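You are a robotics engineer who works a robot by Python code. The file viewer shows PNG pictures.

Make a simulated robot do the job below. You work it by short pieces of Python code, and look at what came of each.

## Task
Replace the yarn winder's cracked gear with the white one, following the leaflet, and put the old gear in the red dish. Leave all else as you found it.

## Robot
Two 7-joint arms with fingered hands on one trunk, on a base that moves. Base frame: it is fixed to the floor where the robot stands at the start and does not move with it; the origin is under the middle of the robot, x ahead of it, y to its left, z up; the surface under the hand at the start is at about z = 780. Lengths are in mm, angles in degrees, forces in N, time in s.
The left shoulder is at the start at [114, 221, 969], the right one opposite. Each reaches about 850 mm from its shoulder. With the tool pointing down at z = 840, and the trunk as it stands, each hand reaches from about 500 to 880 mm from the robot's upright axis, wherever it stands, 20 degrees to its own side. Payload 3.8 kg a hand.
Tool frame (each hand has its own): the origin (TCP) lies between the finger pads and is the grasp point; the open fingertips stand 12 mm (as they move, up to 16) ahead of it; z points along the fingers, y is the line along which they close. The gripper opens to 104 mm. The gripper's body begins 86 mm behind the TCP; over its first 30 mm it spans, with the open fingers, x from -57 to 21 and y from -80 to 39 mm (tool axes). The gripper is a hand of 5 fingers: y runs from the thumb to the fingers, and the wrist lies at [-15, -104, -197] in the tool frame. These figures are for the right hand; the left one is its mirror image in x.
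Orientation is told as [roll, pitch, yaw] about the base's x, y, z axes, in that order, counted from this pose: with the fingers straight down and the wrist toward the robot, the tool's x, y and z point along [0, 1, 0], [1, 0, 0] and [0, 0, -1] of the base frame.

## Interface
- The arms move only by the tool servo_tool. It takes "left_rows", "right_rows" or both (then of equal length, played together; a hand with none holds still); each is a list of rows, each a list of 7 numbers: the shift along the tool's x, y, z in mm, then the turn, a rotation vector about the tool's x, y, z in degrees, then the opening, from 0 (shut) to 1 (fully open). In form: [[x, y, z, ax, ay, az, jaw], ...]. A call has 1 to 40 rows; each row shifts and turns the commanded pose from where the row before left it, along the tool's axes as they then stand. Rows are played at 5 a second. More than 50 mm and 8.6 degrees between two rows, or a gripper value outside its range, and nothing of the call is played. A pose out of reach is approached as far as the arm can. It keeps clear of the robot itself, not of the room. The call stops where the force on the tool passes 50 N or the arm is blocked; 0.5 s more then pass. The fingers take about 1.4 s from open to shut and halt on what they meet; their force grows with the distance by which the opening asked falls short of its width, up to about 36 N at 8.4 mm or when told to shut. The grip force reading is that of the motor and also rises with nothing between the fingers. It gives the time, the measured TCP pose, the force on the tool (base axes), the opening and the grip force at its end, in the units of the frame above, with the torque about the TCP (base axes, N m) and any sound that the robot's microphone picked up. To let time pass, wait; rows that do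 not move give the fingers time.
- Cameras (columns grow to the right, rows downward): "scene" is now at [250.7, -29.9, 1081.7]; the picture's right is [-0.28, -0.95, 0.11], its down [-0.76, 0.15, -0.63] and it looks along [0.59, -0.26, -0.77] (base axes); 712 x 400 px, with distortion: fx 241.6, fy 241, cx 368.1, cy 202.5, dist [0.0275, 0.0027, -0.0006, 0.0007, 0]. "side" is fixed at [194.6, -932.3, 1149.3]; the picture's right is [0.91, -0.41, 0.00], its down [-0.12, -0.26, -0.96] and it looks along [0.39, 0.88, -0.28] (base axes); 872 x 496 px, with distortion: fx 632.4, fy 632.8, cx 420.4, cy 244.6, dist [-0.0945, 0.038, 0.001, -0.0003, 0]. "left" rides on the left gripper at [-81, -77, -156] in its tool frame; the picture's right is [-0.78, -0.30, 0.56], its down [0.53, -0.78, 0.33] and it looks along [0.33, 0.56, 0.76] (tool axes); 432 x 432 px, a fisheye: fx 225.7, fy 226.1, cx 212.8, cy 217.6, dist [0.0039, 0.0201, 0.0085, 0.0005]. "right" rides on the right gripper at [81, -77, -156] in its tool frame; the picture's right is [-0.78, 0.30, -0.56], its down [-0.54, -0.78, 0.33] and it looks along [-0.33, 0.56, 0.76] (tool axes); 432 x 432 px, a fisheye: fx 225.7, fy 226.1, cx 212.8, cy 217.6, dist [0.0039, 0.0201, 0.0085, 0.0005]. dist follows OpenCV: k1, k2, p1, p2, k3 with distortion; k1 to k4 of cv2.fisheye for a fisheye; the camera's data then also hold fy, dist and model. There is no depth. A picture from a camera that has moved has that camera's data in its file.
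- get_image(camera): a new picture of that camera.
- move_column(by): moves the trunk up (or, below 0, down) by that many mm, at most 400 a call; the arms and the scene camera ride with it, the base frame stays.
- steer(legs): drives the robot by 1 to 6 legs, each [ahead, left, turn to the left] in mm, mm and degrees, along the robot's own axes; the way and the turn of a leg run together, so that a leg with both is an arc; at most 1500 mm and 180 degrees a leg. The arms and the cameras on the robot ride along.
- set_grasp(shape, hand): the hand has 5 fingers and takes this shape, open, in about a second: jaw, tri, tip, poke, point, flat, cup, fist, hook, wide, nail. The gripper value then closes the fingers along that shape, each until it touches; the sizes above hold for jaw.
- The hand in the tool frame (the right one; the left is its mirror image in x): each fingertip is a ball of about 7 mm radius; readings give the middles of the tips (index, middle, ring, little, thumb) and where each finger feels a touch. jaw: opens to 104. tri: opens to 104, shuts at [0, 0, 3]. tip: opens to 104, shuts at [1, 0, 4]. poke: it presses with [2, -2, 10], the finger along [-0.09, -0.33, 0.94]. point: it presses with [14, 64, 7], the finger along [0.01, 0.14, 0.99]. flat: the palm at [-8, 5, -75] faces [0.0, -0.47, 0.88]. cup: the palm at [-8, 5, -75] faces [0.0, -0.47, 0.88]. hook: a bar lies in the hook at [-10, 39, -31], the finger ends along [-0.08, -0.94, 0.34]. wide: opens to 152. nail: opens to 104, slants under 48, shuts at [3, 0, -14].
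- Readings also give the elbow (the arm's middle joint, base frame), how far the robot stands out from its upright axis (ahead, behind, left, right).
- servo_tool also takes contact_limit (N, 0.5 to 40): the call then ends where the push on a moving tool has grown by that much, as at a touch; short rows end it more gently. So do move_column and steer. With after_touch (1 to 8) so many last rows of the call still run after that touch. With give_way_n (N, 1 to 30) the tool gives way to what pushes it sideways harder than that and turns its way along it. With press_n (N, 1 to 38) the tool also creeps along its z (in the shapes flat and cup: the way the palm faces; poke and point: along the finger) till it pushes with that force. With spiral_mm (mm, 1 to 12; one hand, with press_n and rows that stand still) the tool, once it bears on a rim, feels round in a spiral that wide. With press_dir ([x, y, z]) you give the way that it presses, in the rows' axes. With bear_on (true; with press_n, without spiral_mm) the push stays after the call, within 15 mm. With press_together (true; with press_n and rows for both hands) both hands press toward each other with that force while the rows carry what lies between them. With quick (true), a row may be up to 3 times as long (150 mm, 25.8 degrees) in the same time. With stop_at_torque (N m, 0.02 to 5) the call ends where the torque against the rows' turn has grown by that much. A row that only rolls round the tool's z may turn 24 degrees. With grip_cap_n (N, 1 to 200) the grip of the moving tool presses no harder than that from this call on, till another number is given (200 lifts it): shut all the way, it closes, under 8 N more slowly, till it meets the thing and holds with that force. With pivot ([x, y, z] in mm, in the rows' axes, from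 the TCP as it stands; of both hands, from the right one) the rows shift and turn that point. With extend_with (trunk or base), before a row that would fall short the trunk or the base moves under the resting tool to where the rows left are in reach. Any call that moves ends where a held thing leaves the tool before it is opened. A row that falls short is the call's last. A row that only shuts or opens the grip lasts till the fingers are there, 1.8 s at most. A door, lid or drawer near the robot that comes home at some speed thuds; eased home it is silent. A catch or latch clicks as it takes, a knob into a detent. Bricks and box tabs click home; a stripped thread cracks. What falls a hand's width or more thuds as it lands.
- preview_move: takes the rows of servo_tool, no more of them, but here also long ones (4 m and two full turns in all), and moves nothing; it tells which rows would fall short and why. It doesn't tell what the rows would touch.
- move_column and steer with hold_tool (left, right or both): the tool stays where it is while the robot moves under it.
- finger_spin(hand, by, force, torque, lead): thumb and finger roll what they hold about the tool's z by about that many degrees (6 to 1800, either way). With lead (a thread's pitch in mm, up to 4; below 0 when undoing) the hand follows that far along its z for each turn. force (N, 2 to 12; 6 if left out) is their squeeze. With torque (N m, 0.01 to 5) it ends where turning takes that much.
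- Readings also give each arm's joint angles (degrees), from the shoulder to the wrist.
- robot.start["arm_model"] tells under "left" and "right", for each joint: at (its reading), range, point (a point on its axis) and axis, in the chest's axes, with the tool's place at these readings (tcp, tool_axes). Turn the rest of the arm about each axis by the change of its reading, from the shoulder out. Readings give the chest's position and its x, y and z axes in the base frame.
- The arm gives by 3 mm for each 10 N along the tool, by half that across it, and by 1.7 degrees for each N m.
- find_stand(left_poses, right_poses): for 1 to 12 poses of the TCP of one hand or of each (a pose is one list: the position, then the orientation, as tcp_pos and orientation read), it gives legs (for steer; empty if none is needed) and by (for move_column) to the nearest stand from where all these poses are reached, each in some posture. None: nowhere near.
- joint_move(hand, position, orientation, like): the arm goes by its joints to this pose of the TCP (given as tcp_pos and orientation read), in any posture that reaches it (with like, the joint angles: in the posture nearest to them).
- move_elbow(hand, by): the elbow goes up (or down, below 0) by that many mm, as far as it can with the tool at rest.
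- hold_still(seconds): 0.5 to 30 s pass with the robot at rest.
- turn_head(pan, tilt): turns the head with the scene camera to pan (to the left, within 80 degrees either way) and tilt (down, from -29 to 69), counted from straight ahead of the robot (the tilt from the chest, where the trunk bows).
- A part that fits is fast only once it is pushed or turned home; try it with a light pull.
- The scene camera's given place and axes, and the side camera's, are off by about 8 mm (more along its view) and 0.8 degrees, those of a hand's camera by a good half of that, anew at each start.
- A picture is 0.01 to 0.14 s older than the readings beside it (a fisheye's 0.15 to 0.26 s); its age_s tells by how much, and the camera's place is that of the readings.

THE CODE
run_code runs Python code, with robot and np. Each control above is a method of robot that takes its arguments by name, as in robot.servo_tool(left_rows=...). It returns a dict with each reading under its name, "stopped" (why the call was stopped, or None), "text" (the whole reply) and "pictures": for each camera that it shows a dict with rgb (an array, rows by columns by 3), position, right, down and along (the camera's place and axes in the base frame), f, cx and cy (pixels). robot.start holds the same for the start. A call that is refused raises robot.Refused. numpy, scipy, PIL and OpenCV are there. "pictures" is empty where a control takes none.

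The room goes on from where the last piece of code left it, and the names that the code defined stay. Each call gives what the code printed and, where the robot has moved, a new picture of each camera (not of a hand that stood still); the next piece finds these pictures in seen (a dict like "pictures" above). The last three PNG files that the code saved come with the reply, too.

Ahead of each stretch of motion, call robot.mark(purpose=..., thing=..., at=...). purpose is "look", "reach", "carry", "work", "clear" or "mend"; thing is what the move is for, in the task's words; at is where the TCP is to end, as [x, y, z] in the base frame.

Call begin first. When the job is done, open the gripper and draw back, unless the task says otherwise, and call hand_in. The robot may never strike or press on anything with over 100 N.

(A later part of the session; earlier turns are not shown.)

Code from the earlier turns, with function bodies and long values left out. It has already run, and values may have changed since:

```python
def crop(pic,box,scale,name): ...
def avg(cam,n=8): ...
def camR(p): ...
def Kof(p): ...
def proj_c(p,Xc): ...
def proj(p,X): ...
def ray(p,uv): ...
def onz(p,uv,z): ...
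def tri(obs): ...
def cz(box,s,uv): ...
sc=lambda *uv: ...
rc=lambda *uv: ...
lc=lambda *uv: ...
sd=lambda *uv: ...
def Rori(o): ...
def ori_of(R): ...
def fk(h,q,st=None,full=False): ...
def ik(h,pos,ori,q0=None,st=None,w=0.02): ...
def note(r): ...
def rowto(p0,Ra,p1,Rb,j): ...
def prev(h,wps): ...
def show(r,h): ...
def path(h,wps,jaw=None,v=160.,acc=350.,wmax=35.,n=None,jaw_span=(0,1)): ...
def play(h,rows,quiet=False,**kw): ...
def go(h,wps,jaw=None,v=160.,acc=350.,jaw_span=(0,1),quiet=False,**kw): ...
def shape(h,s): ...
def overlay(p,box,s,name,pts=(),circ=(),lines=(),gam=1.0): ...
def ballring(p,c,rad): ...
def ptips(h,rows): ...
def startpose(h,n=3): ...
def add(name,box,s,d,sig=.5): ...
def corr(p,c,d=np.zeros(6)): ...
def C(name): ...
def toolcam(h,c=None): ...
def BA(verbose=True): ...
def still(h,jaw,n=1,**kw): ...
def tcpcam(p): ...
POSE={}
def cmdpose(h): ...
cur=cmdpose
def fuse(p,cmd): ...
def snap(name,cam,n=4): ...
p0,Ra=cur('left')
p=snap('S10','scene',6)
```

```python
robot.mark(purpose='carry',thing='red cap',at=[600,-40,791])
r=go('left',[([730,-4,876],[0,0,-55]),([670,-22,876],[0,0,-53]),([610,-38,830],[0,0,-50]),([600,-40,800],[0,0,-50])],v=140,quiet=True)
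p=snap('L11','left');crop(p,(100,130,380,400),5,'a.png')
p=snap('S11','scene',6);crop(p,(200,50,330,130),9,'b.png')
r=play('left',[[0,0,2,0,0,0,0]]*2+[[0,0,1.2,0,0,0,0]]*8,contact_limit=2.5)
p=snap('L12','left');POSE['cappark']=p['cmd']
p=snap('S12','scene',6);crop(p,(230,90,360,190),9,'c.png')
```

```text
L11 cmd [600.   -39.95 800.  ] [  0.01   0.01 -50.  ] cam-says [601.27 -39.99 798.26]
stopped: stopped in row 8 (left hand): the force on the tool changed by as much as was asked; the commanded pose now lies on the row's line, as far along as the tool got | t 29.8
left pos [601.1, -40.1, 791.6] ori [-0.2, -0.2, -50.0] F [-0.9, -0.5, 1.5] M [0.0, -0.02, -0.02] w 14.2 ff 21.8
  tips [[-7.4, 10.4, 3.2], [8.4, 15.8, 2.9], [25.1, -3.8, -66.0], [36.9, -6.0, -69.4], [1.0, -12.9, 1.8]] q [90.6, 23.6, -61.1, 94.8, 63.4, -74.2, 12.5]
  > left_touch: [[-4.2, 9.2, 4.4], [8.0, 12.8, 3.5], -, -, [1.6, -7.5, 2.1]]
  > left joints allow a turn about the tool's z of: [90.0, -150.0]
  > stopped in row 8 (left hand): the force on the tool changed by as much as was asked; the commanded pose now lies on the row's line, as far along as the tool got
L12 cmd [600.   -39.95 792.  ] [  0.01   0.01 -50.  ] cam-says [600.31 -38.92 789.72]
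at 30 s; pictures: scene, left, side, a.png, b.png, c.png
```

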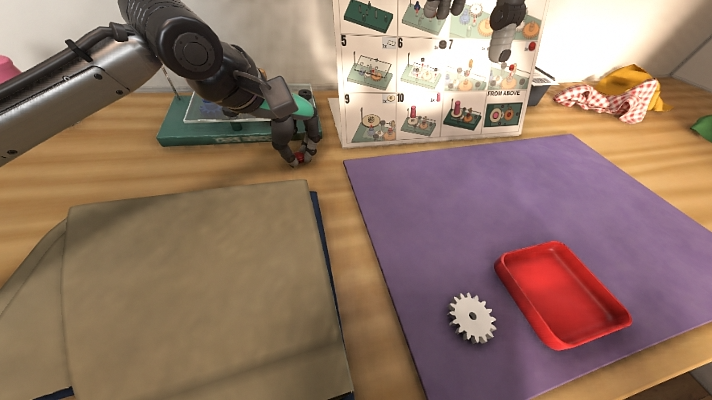

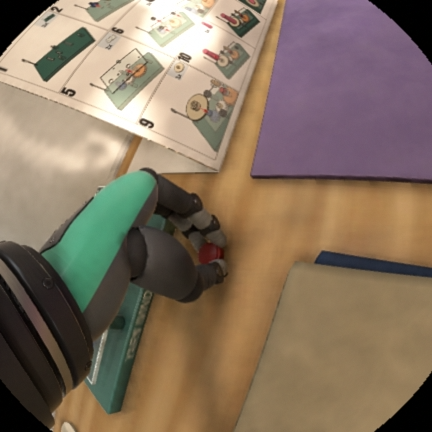

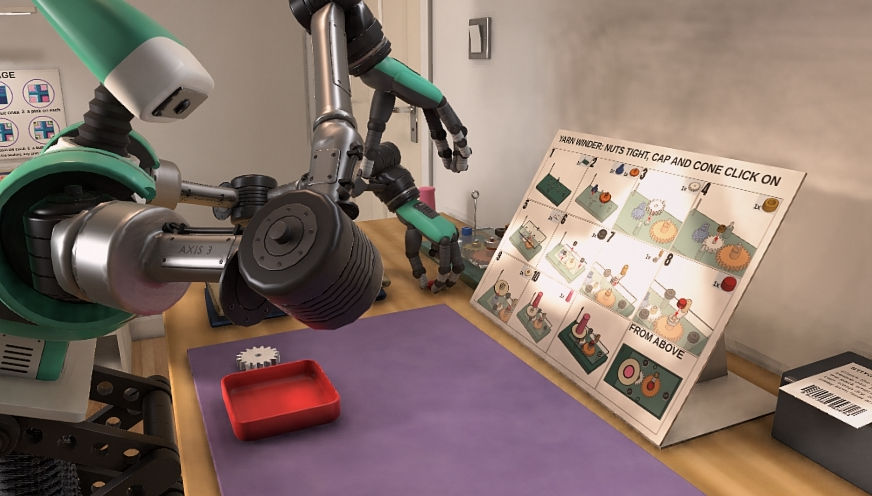

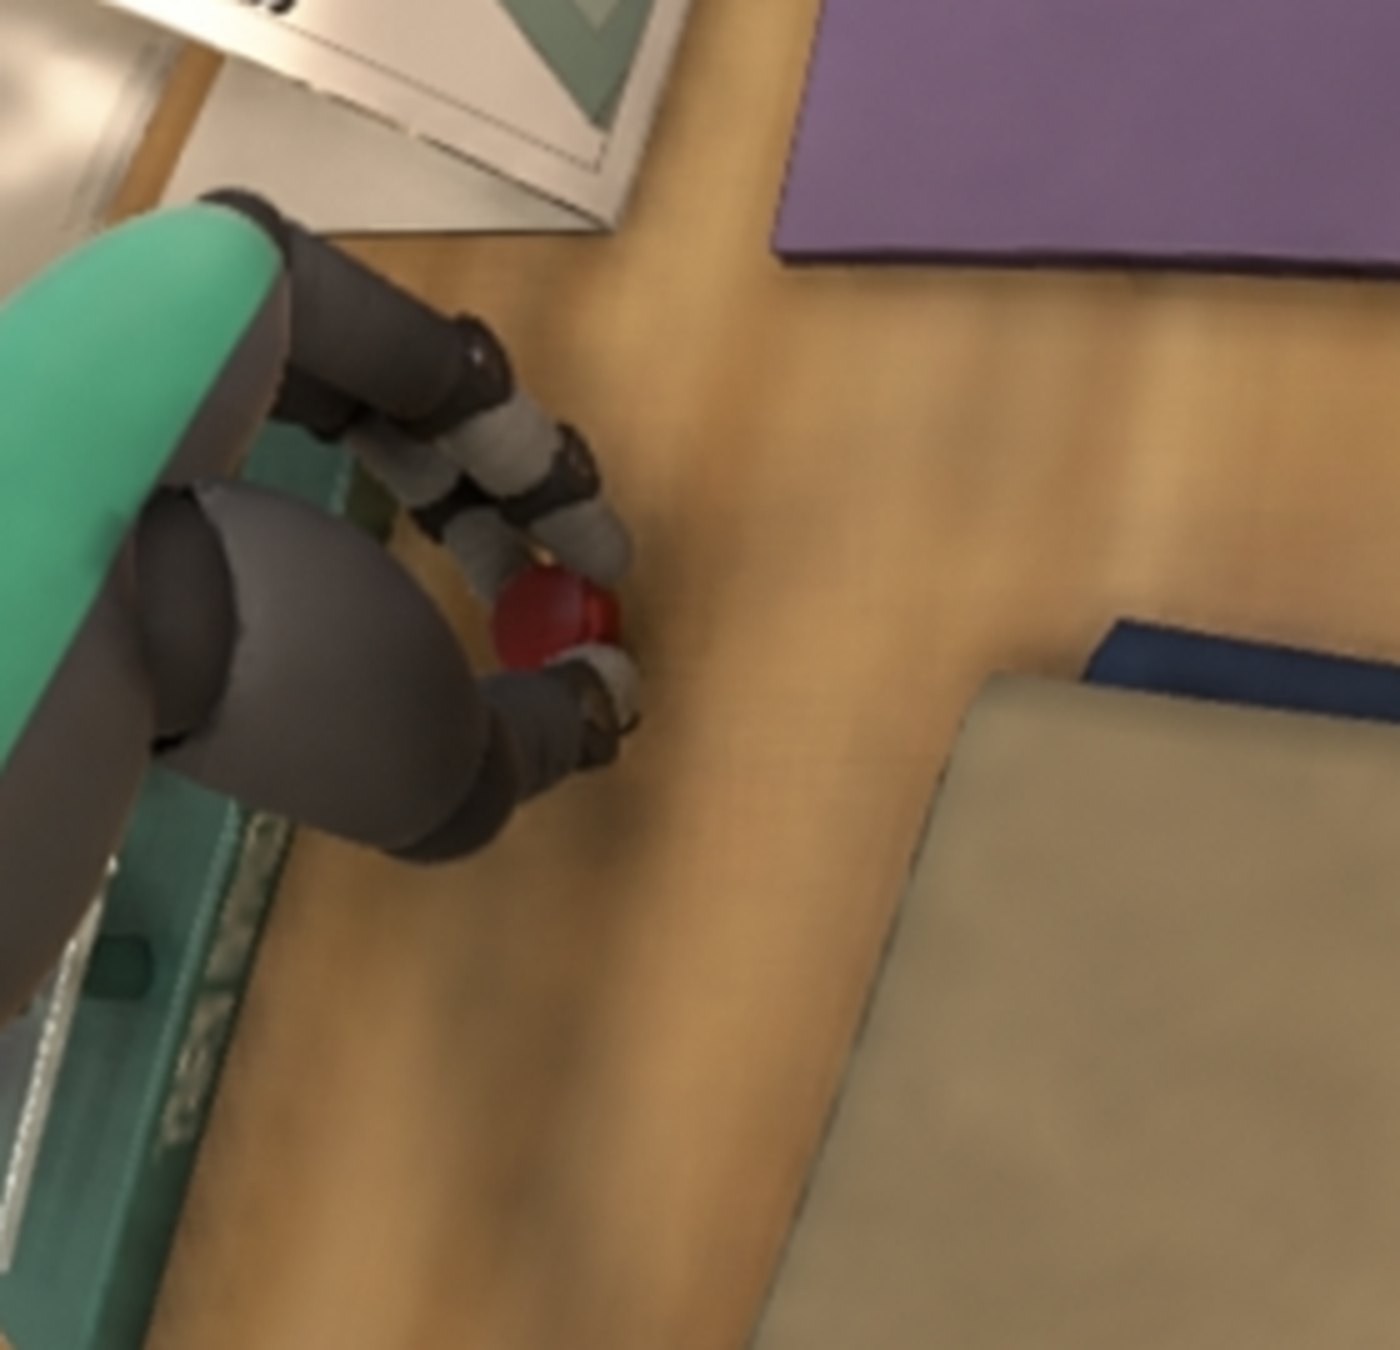

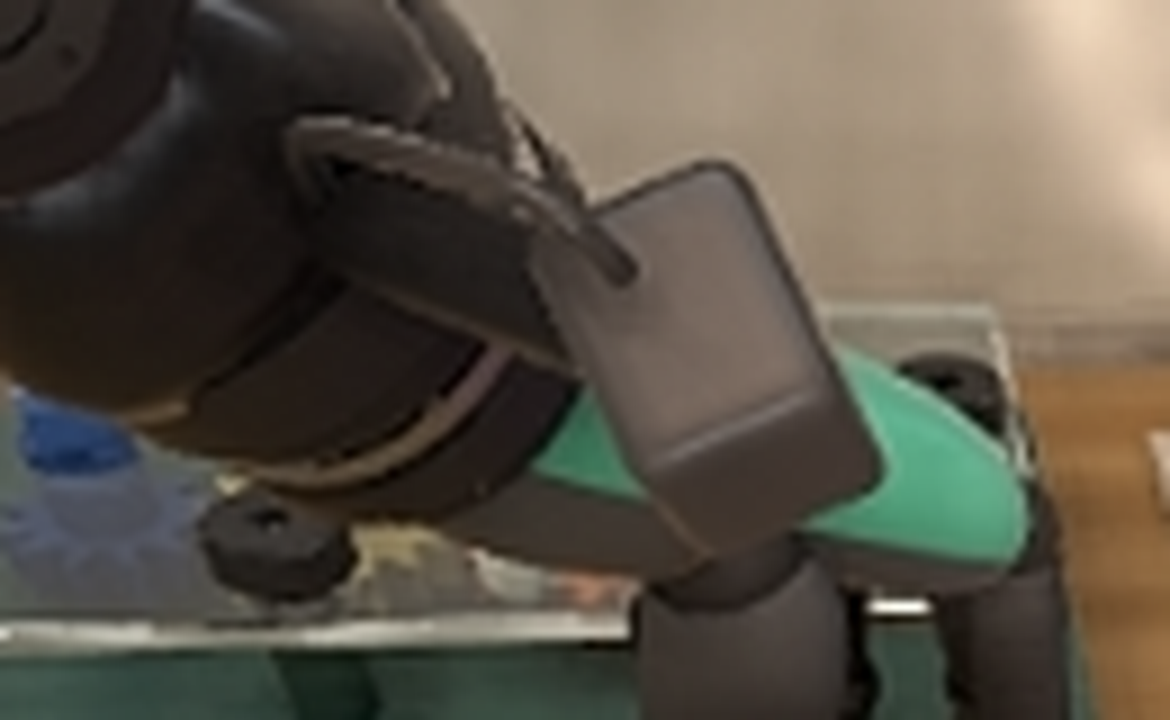

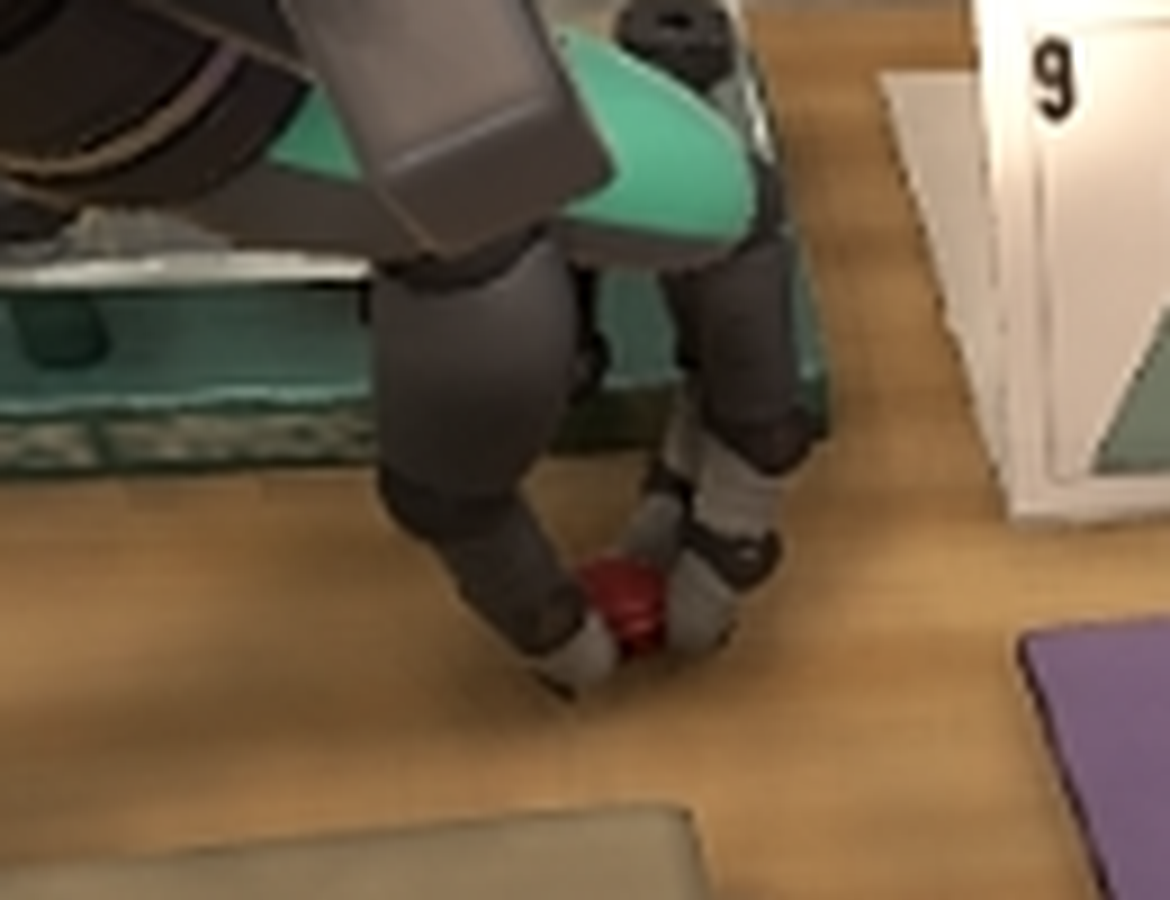

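```python
robot.mark(purpose='clear',thing='red cap',at=[600,-40,820])
r=play('left',[[0,0,-0.5,0,0,0,0.2],[0,0,-1,0,0,0,0.33],[0,0,0,0,0,0,0.33]],quiet=True)
p=snap('L13','left');crop(p,(150,190,280,320),7,'c.png')
robot.mark(purpose='reach',thing='crank',at=[736,-3,839])
r=go('left',[([600,-40,815],[0,0,-50]),([625,-33,860],[0,0,-51]),([690,-15,884],[0,0,-54]),([735.5,-3,880],[0,0,-55])],jaw=0.4,v=150)
p=snap('L14','left');crop(p,(150,170,330,350),7,'a.png')
p=snap('S14','scene',6);crop(p,(200,50,330,175),9,'b.png')
```

```text
L13 cmd [600. -40. 793.] [ -0.     0.01 -49.99] cam-says [600.92 -37.76 792.59]
stopped: None | t 33.8
left pos [736.9, -2.1, 880.1] ori [0.1, 0.2, -55.0] F [-0.2, -0.2, 0.1] M [-0.02, 0.01, -0.01] w 39.9 ff 0.1
  tips [[-9.1, 28.4, 3.2], [8.7, 26.6, 3.8], [25.0, -7.8, -56.5], [36.5, -8.0, -62.0], [0.6, -27.8, 2.2]] q [108.8, 5.6, -53.1, 42.9, 74.3, -77.7, -23.4]
  > left joints allow a turn about the tool's z of: [10.0, -100.0]
L14 cmd [735.8  -3.  880.3] [  0.   0. -55.] cam-says [738.01  -1.85 880.39]
at 34 s; pictures: scene, left, side, c.png, a.png, b.png
```

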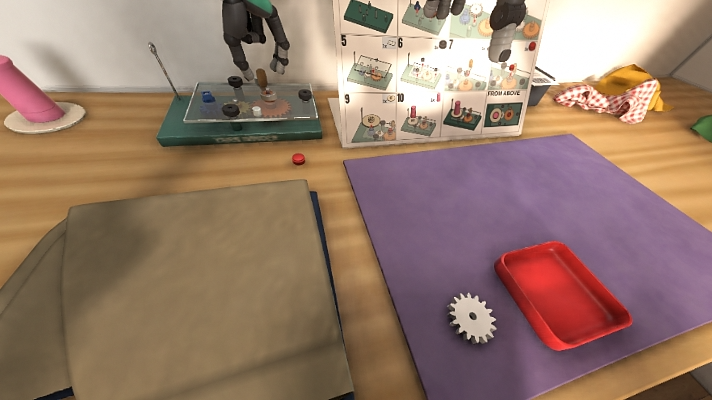

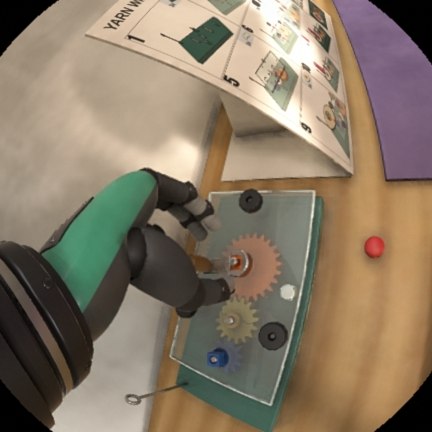

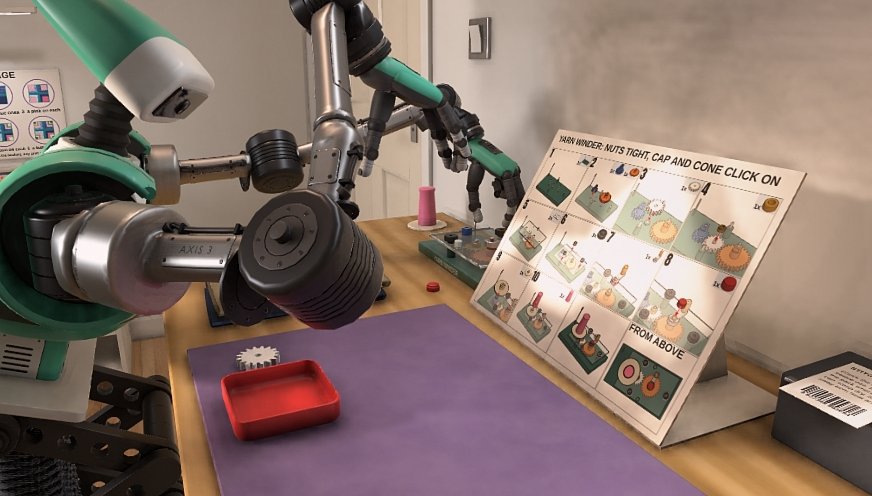

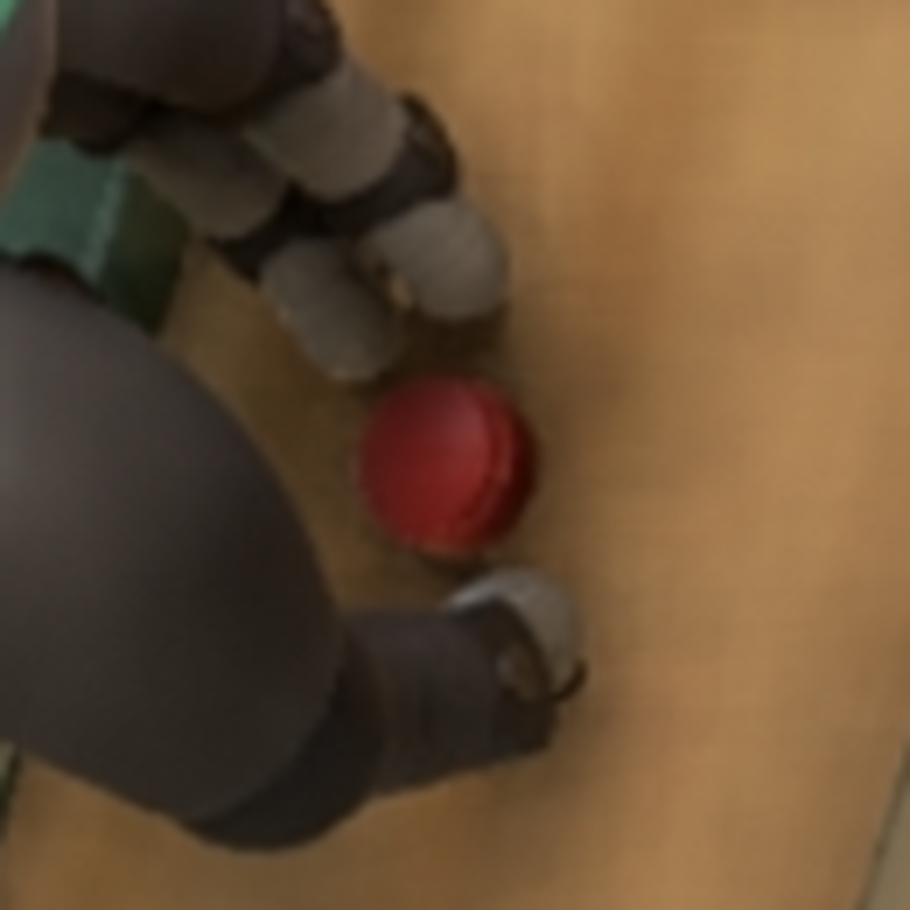

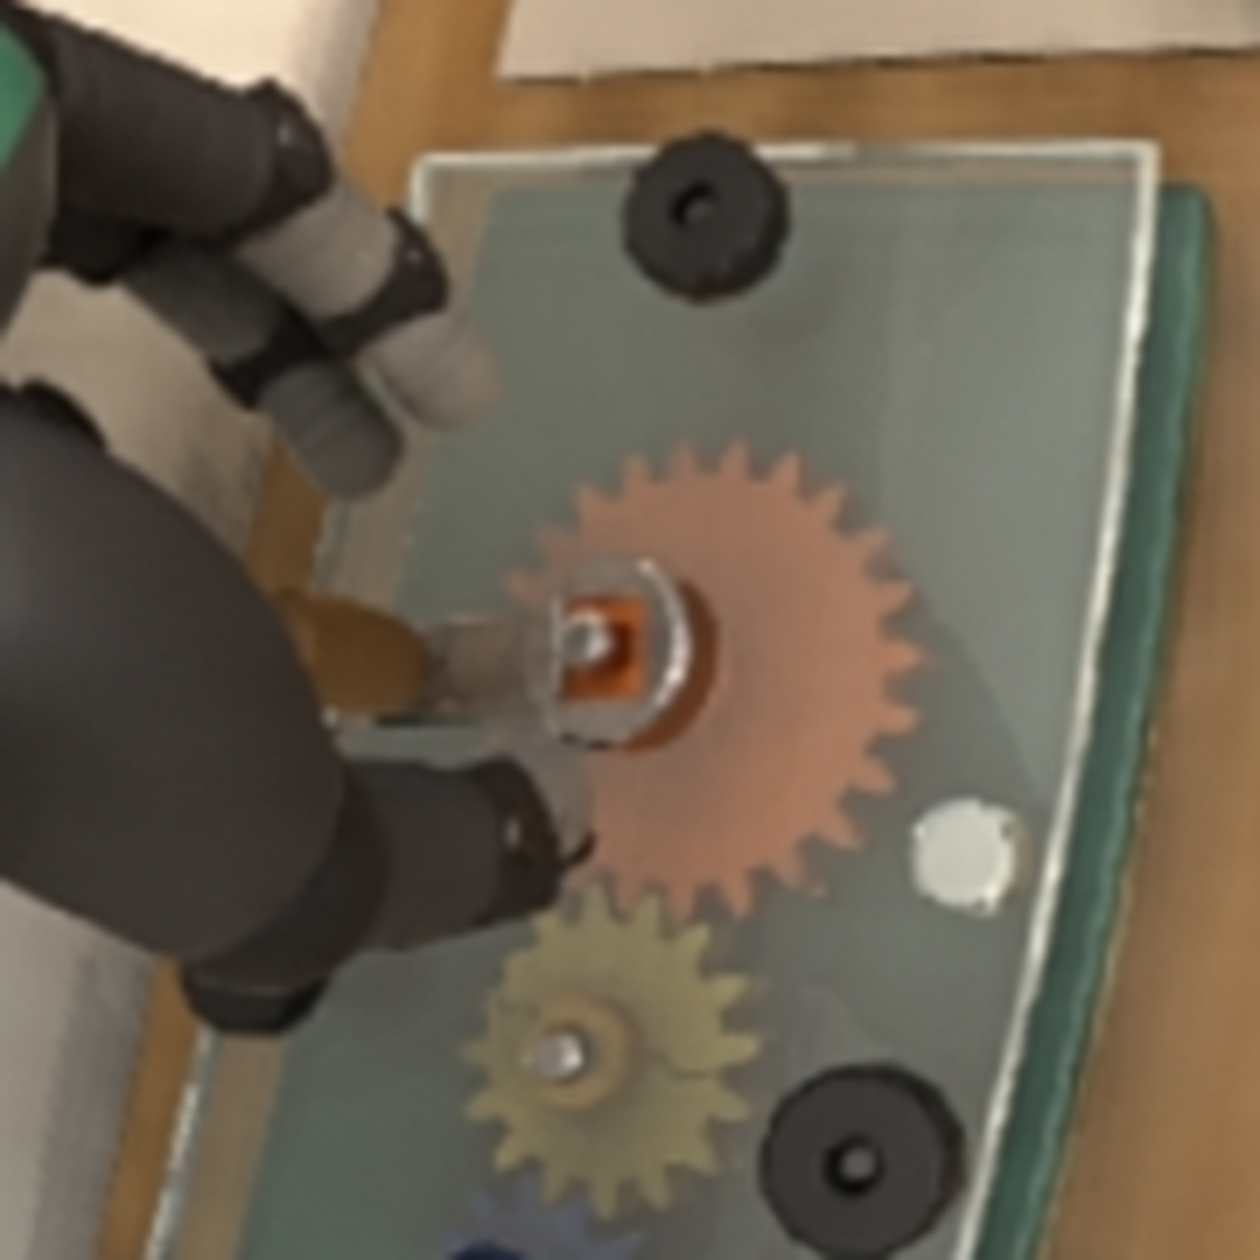

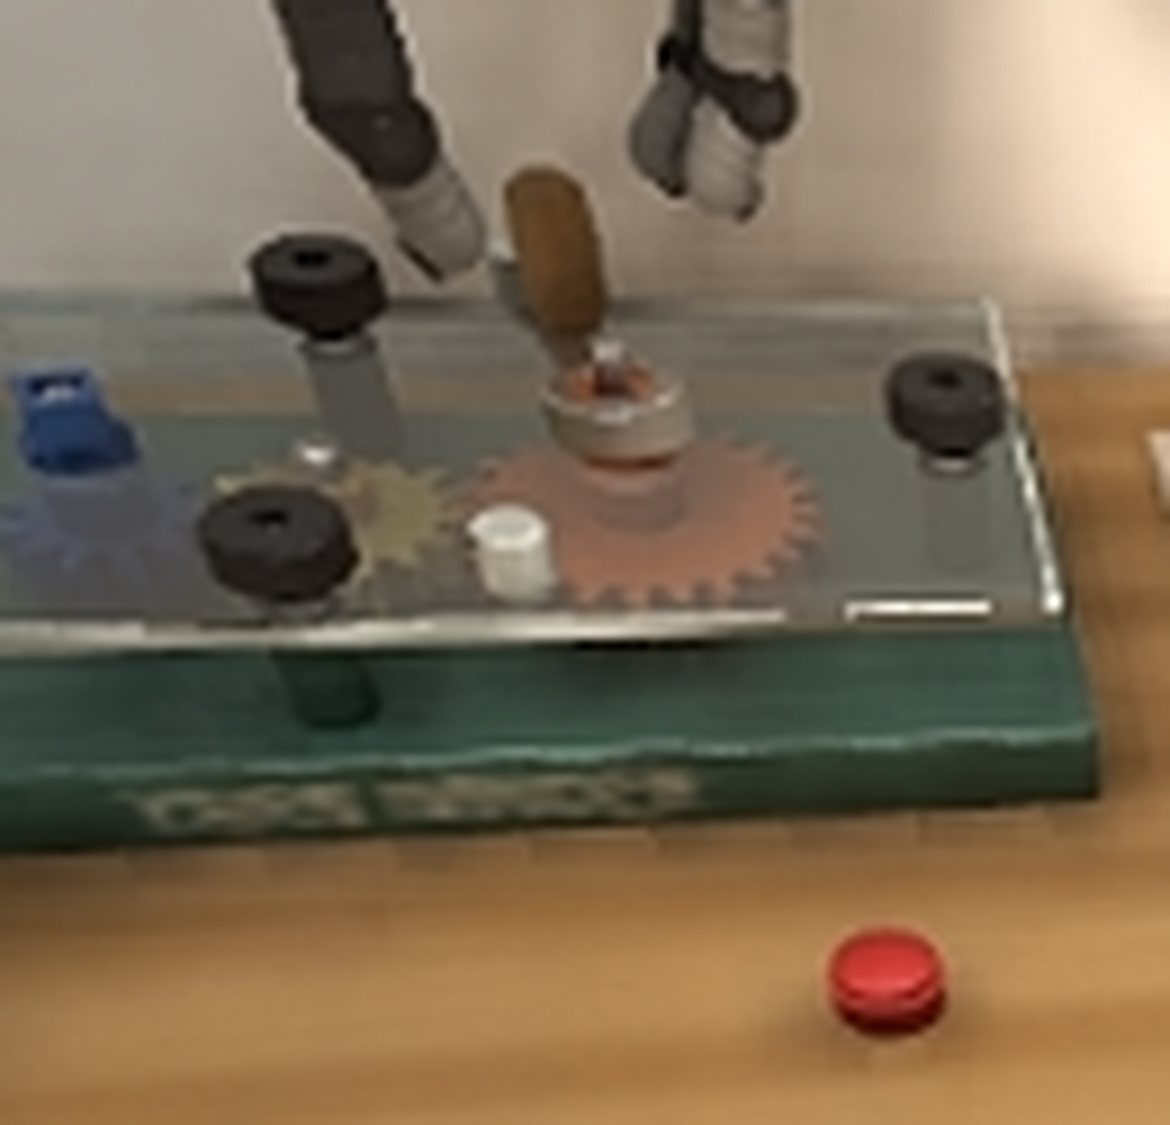

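```python
wp=[([735.2,-3.2,862],[0,0,-60]),([735.2,-3.2,841],[0,0,-60])]
print(prev('left',wp))
r=go('left',wp,jaw=0.36,v=60)
p=snap('L15','left');crop(p,(150,170,330,350),7,'a.png')
p=snap('S15','scene',6);crop(p,(200,50,330,130),9,'b.png')
```

```text
every row is in reach
left fingertips at the last pose, as now bent (base frame): [[741.0, -32.0, 837.0], [755.0, -23.0, 837.0], [753.0, 15.0, 897.0], [762.0, 22.0, 903.0], [721.0, 21.0, 838.0]]
stopped: None | t 35.3
left pos [734.8, -3.0, 839.9] ori [0.1, 0.1, -60.0] F [0.6, -0.6, 0.1] M [-0.02, 0.01, 0.0] w 37.6 ff 0.0
  tips [[-9.8, 25.4, 4.0], [8.4, 25.7, 4.1], [25.0, -7.8, -56.5], [36.5, -8.0, -62.0], [-0.3, -26.9, 3.0]] q [104.5, 5.9, -52.4, 43.0, 75.2, -76.2, -30.1]
  > left joints allow a turn about the tool's z of: [10.0, -110.0]
L15 cmd [735.1  -3.3 841. ] [  0.   0. -60.] cam-says [735.58  -1.96 840.81]
at 35 s; pictures: scene, left, side, a.png, b.png
```

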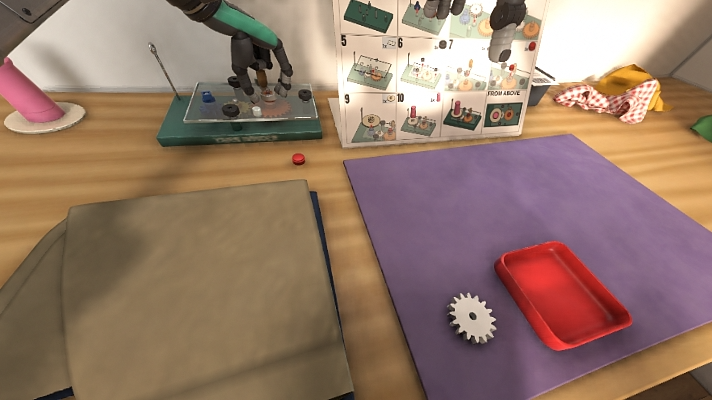

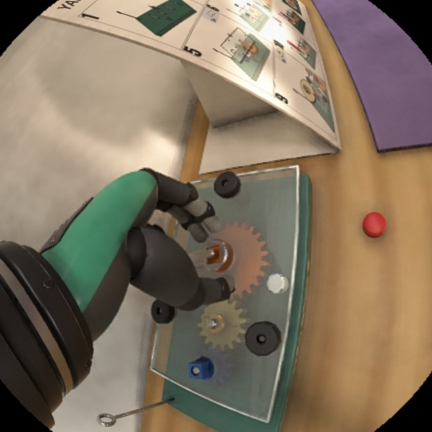

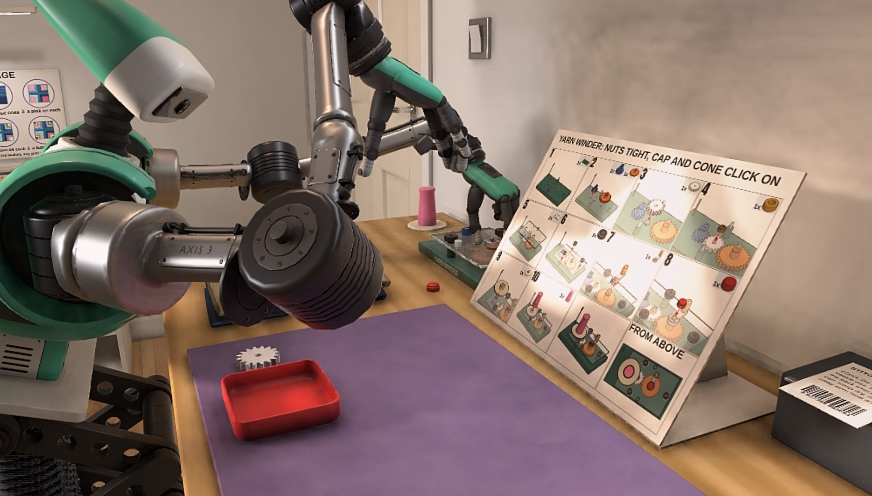

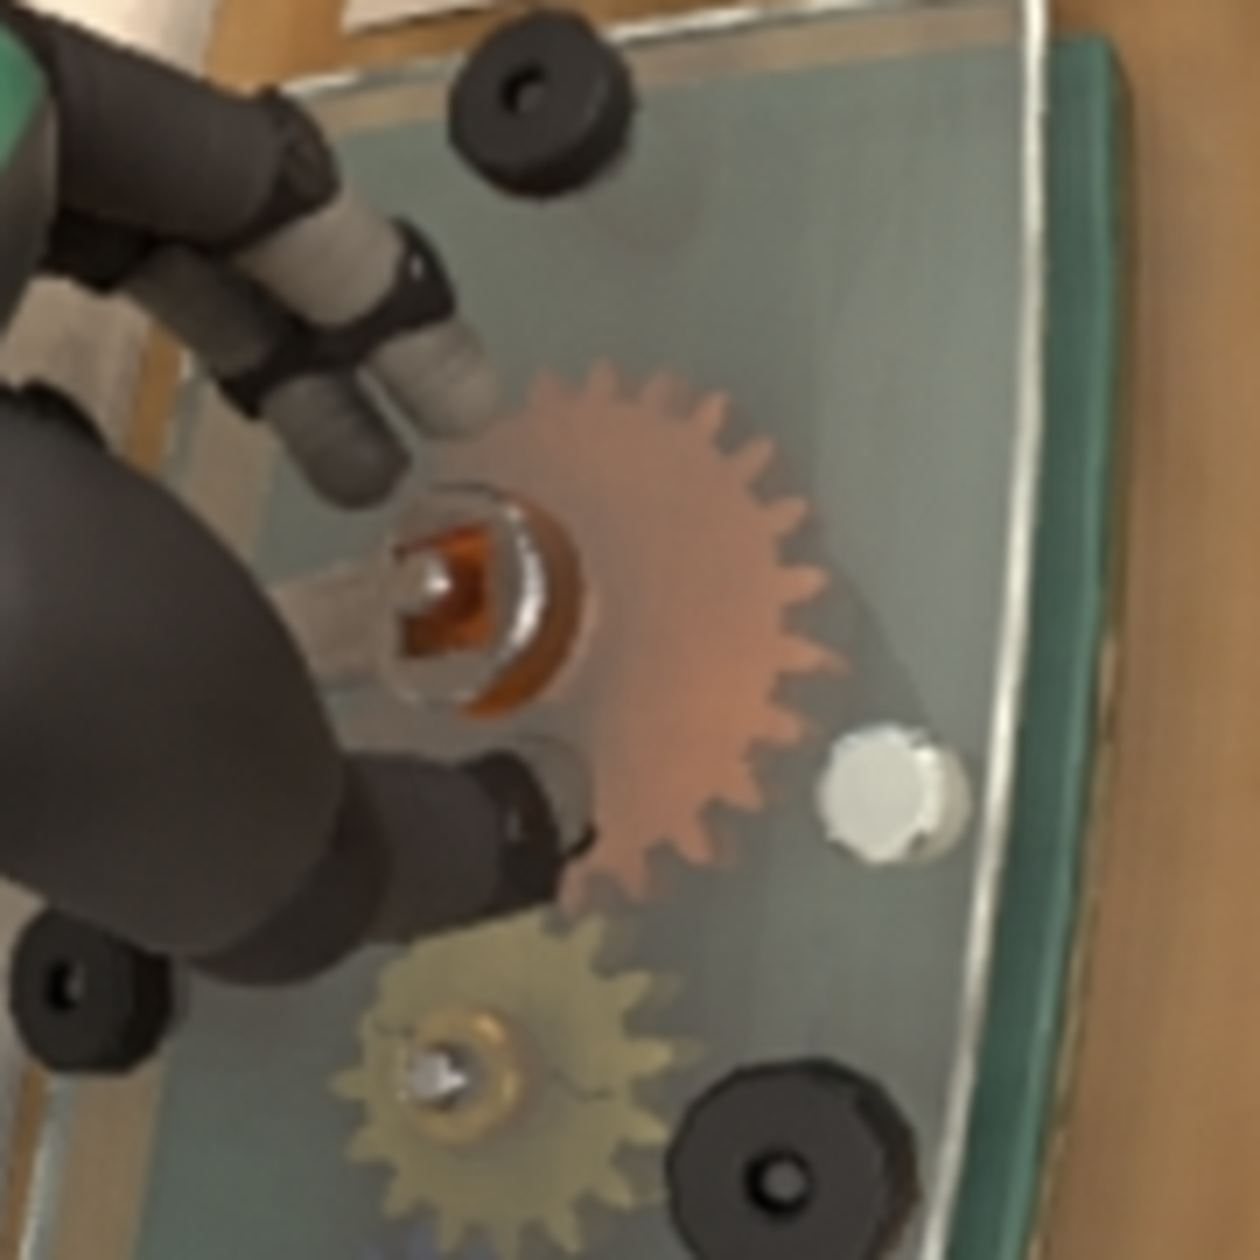

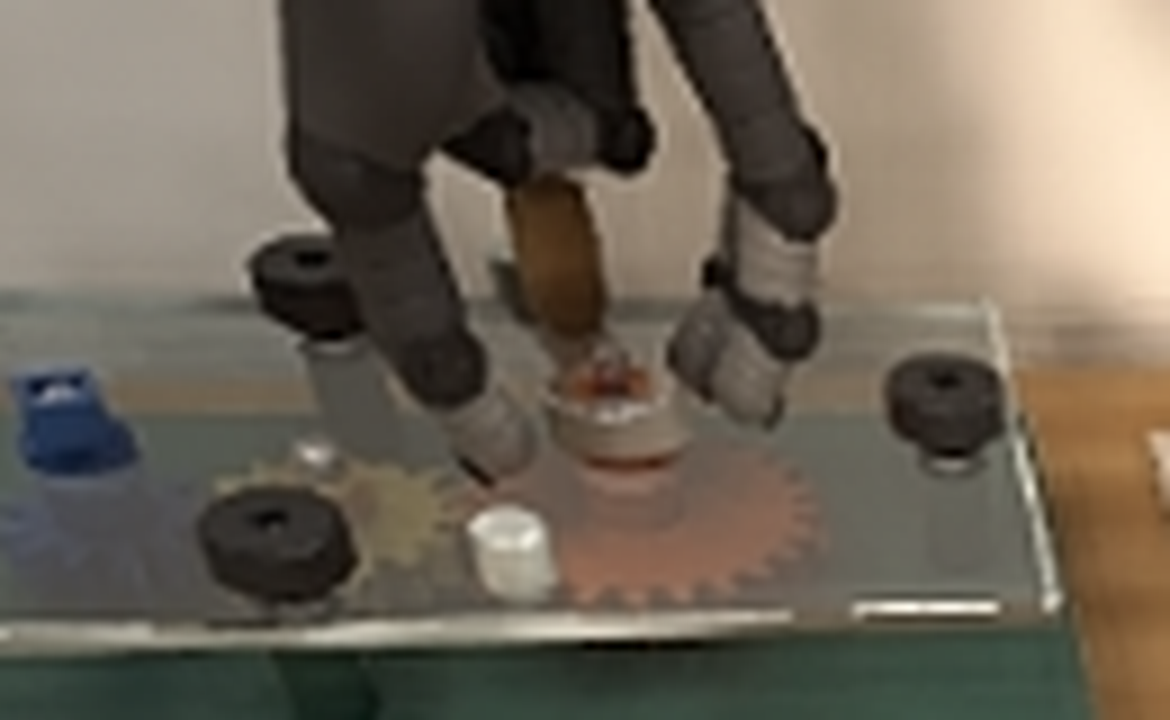

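```python
r=still('left',0.0,n=3,grip_cap_n=14)
p=snap('L16','left');POSE['crank']=p['cmd'];crop(p,(150,170,330,350),7,'a.png')
p=snap('S16','scene',6);crop(p,(200,50,330,130),9,'b.png')
```

```text
stopped: None | t 36.8
left pos [734.9, -2.8, 839.8] ori [0.1, 0.2, -60.0] F [0.9, 0.7, -0.2] M [0.01, 0.0, -0.01] w 21.3 ff 10.5
  tips [[-7.6, 16.7, 3.8], [9.1, 17.5, 3.8], [25.3, -7.2, -59.6], [35.6, -8.0, -65.1], [-0.3, -18.7, 2.7]] q [104.5, 5.9, -52.4, 43.0, 75.2, -76.2, -30.1]
  > left_mean force: [-0.15, -0.12, 0.23]
  > left_touch: [[-5.6, 13.7, 4.0], [7.3, 12.8, 3.7], -, -, [-0.3, -13.7, 3.1]]
  > right_mean force: [0.03, -0.07, 0.06]
  > left joints allow a turn about the tool's z of: [10.0, -110.0]
L16 cmd [735.2  -3.2 841. ] [  0.   0. -60.] cam-says [735.67  -1.83 840.8 ]
at 37 s; pictures: scene, left, side, a.png, b.png
```

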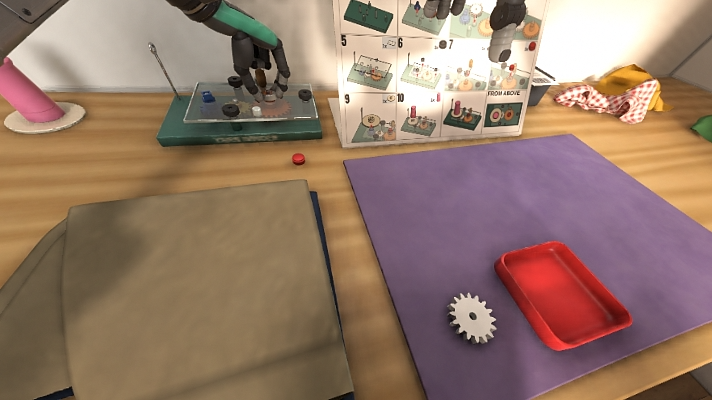

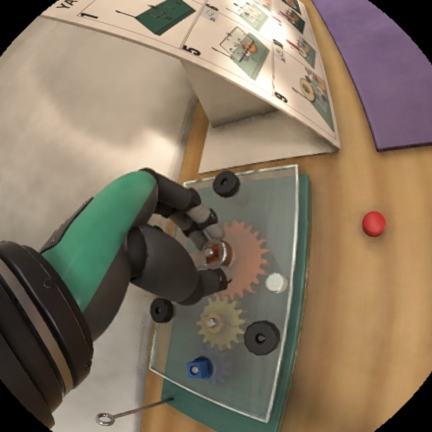

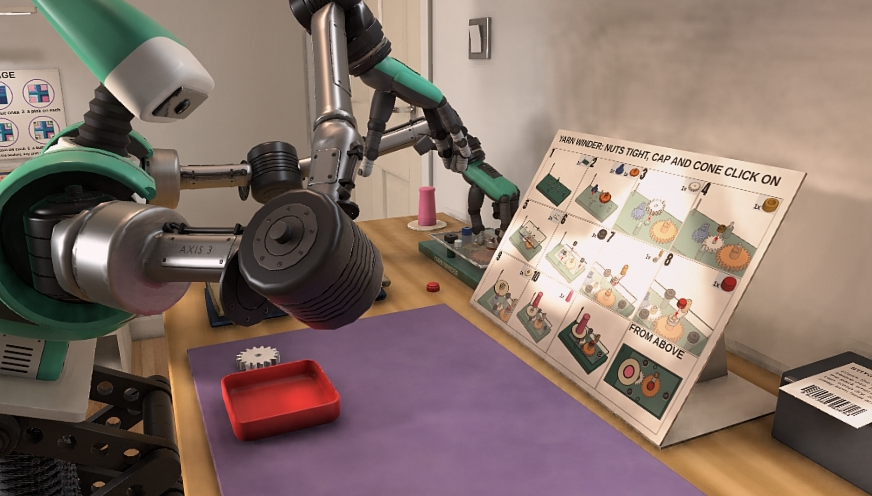

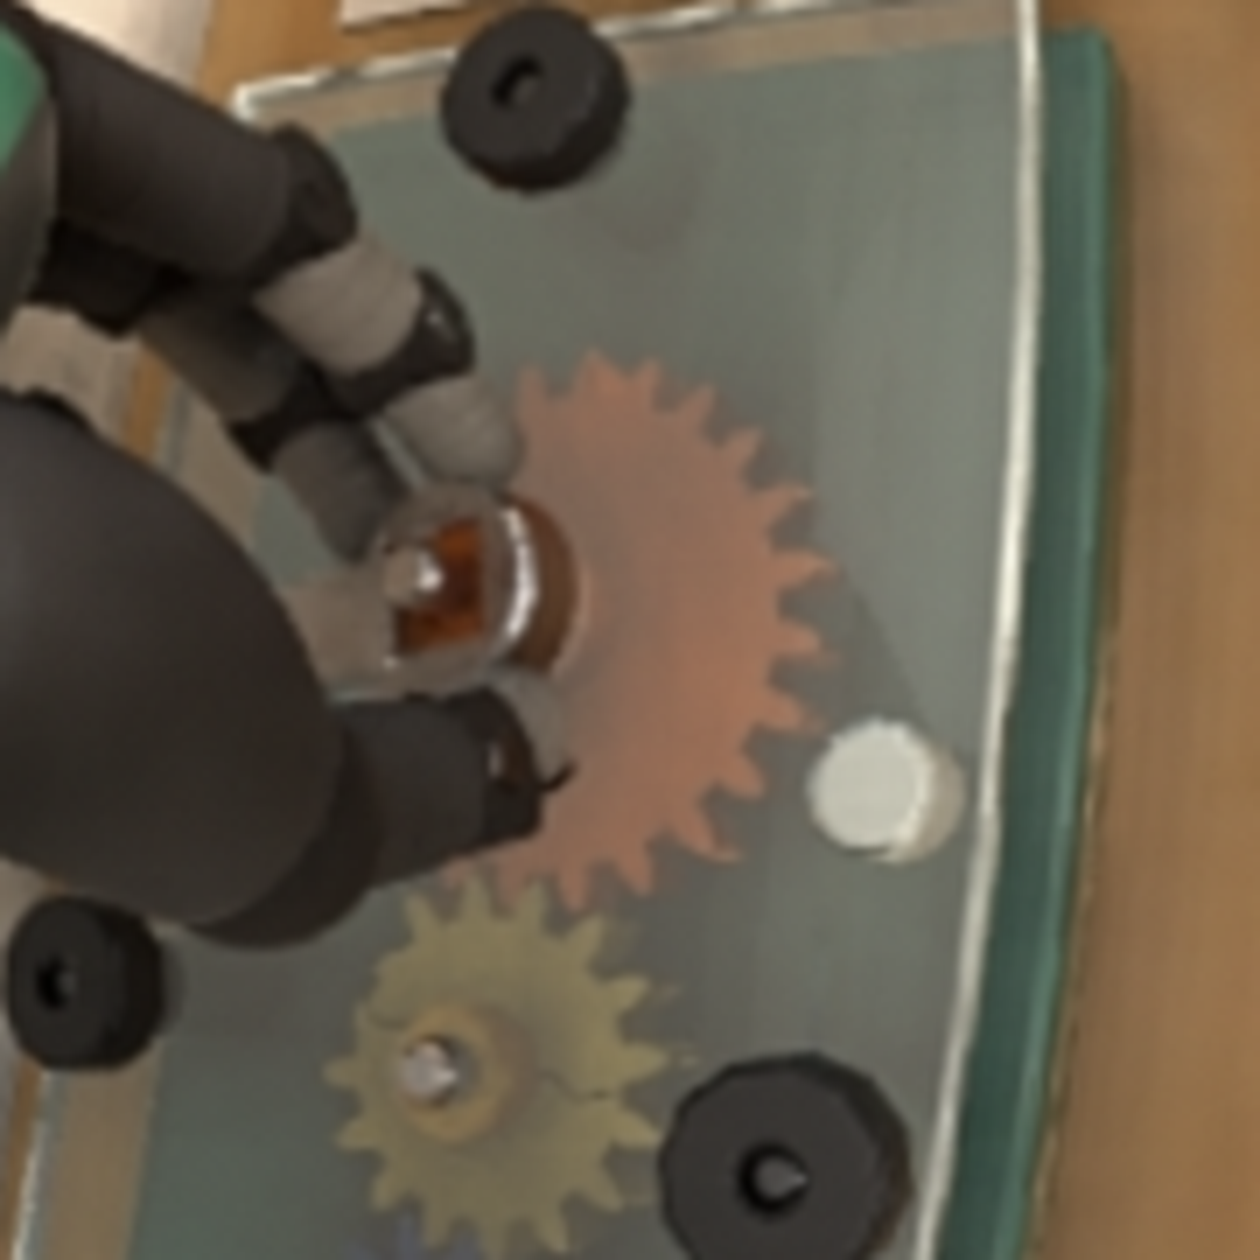

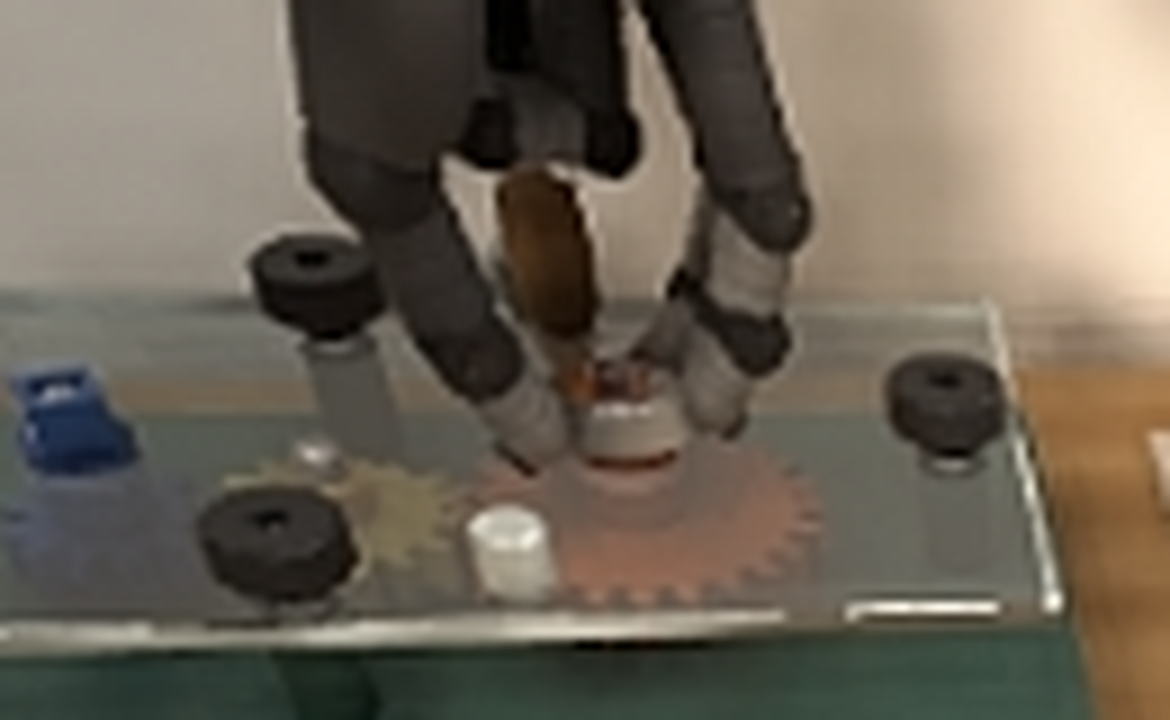

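```python
robot.mark(purpose='carry',thing='crank',at=[595,30,791])
r=play('left',[[0,0,-1,0,0,0,0],[0,0,-2,0,0,0,0]]+[[0,0,-3.5,0,0,0,0]]*7,contact_limit=10)
p=snap('L17','left');crop(p,(150,170,330,350),7,'a.png')
p=snap('S17','scene',6);crop(p,(200,40,330,130),9,'b.png')
p=snap('D17','side',6);crop(p,(430,170,530,270),9,'c.png')
```

```text
stopped: None | t 38.9
left pos [735.6, -2.5, 868.2] ori [0.1, 0.1, -60.0] F [0.1, -0.4, -0.2] M [0.0, -0.01, -0.02] w 20.2 ff 13.7
  tips [[-9.6, 16.4, 3.2], [7.6, 16.6, 4.2], [25.0, -4.0, -64.4], [37.1, -6.5, -69.9], [0.3, -18.5, 2.9]] q [107.9, 4.3, -51.4, 39.9, 75.4, -78.3, -30.5]
  > left_touch: [[-6.7, 12.5, 4.3], [6.4, 13.9, 3.5], -, -, [-0.1, -13.2, 3.1]]
  > left joints allow a turn about the tool's z of: [10.0, -100.0]
L17 cmd [735.1  -3.1 869. ] [ -0.    -0.01 -60.  ] cam-says [735.21  -2.6  868.03]
at 39 s; pictures: scene, left, side, a.png, b.png, c.png
```

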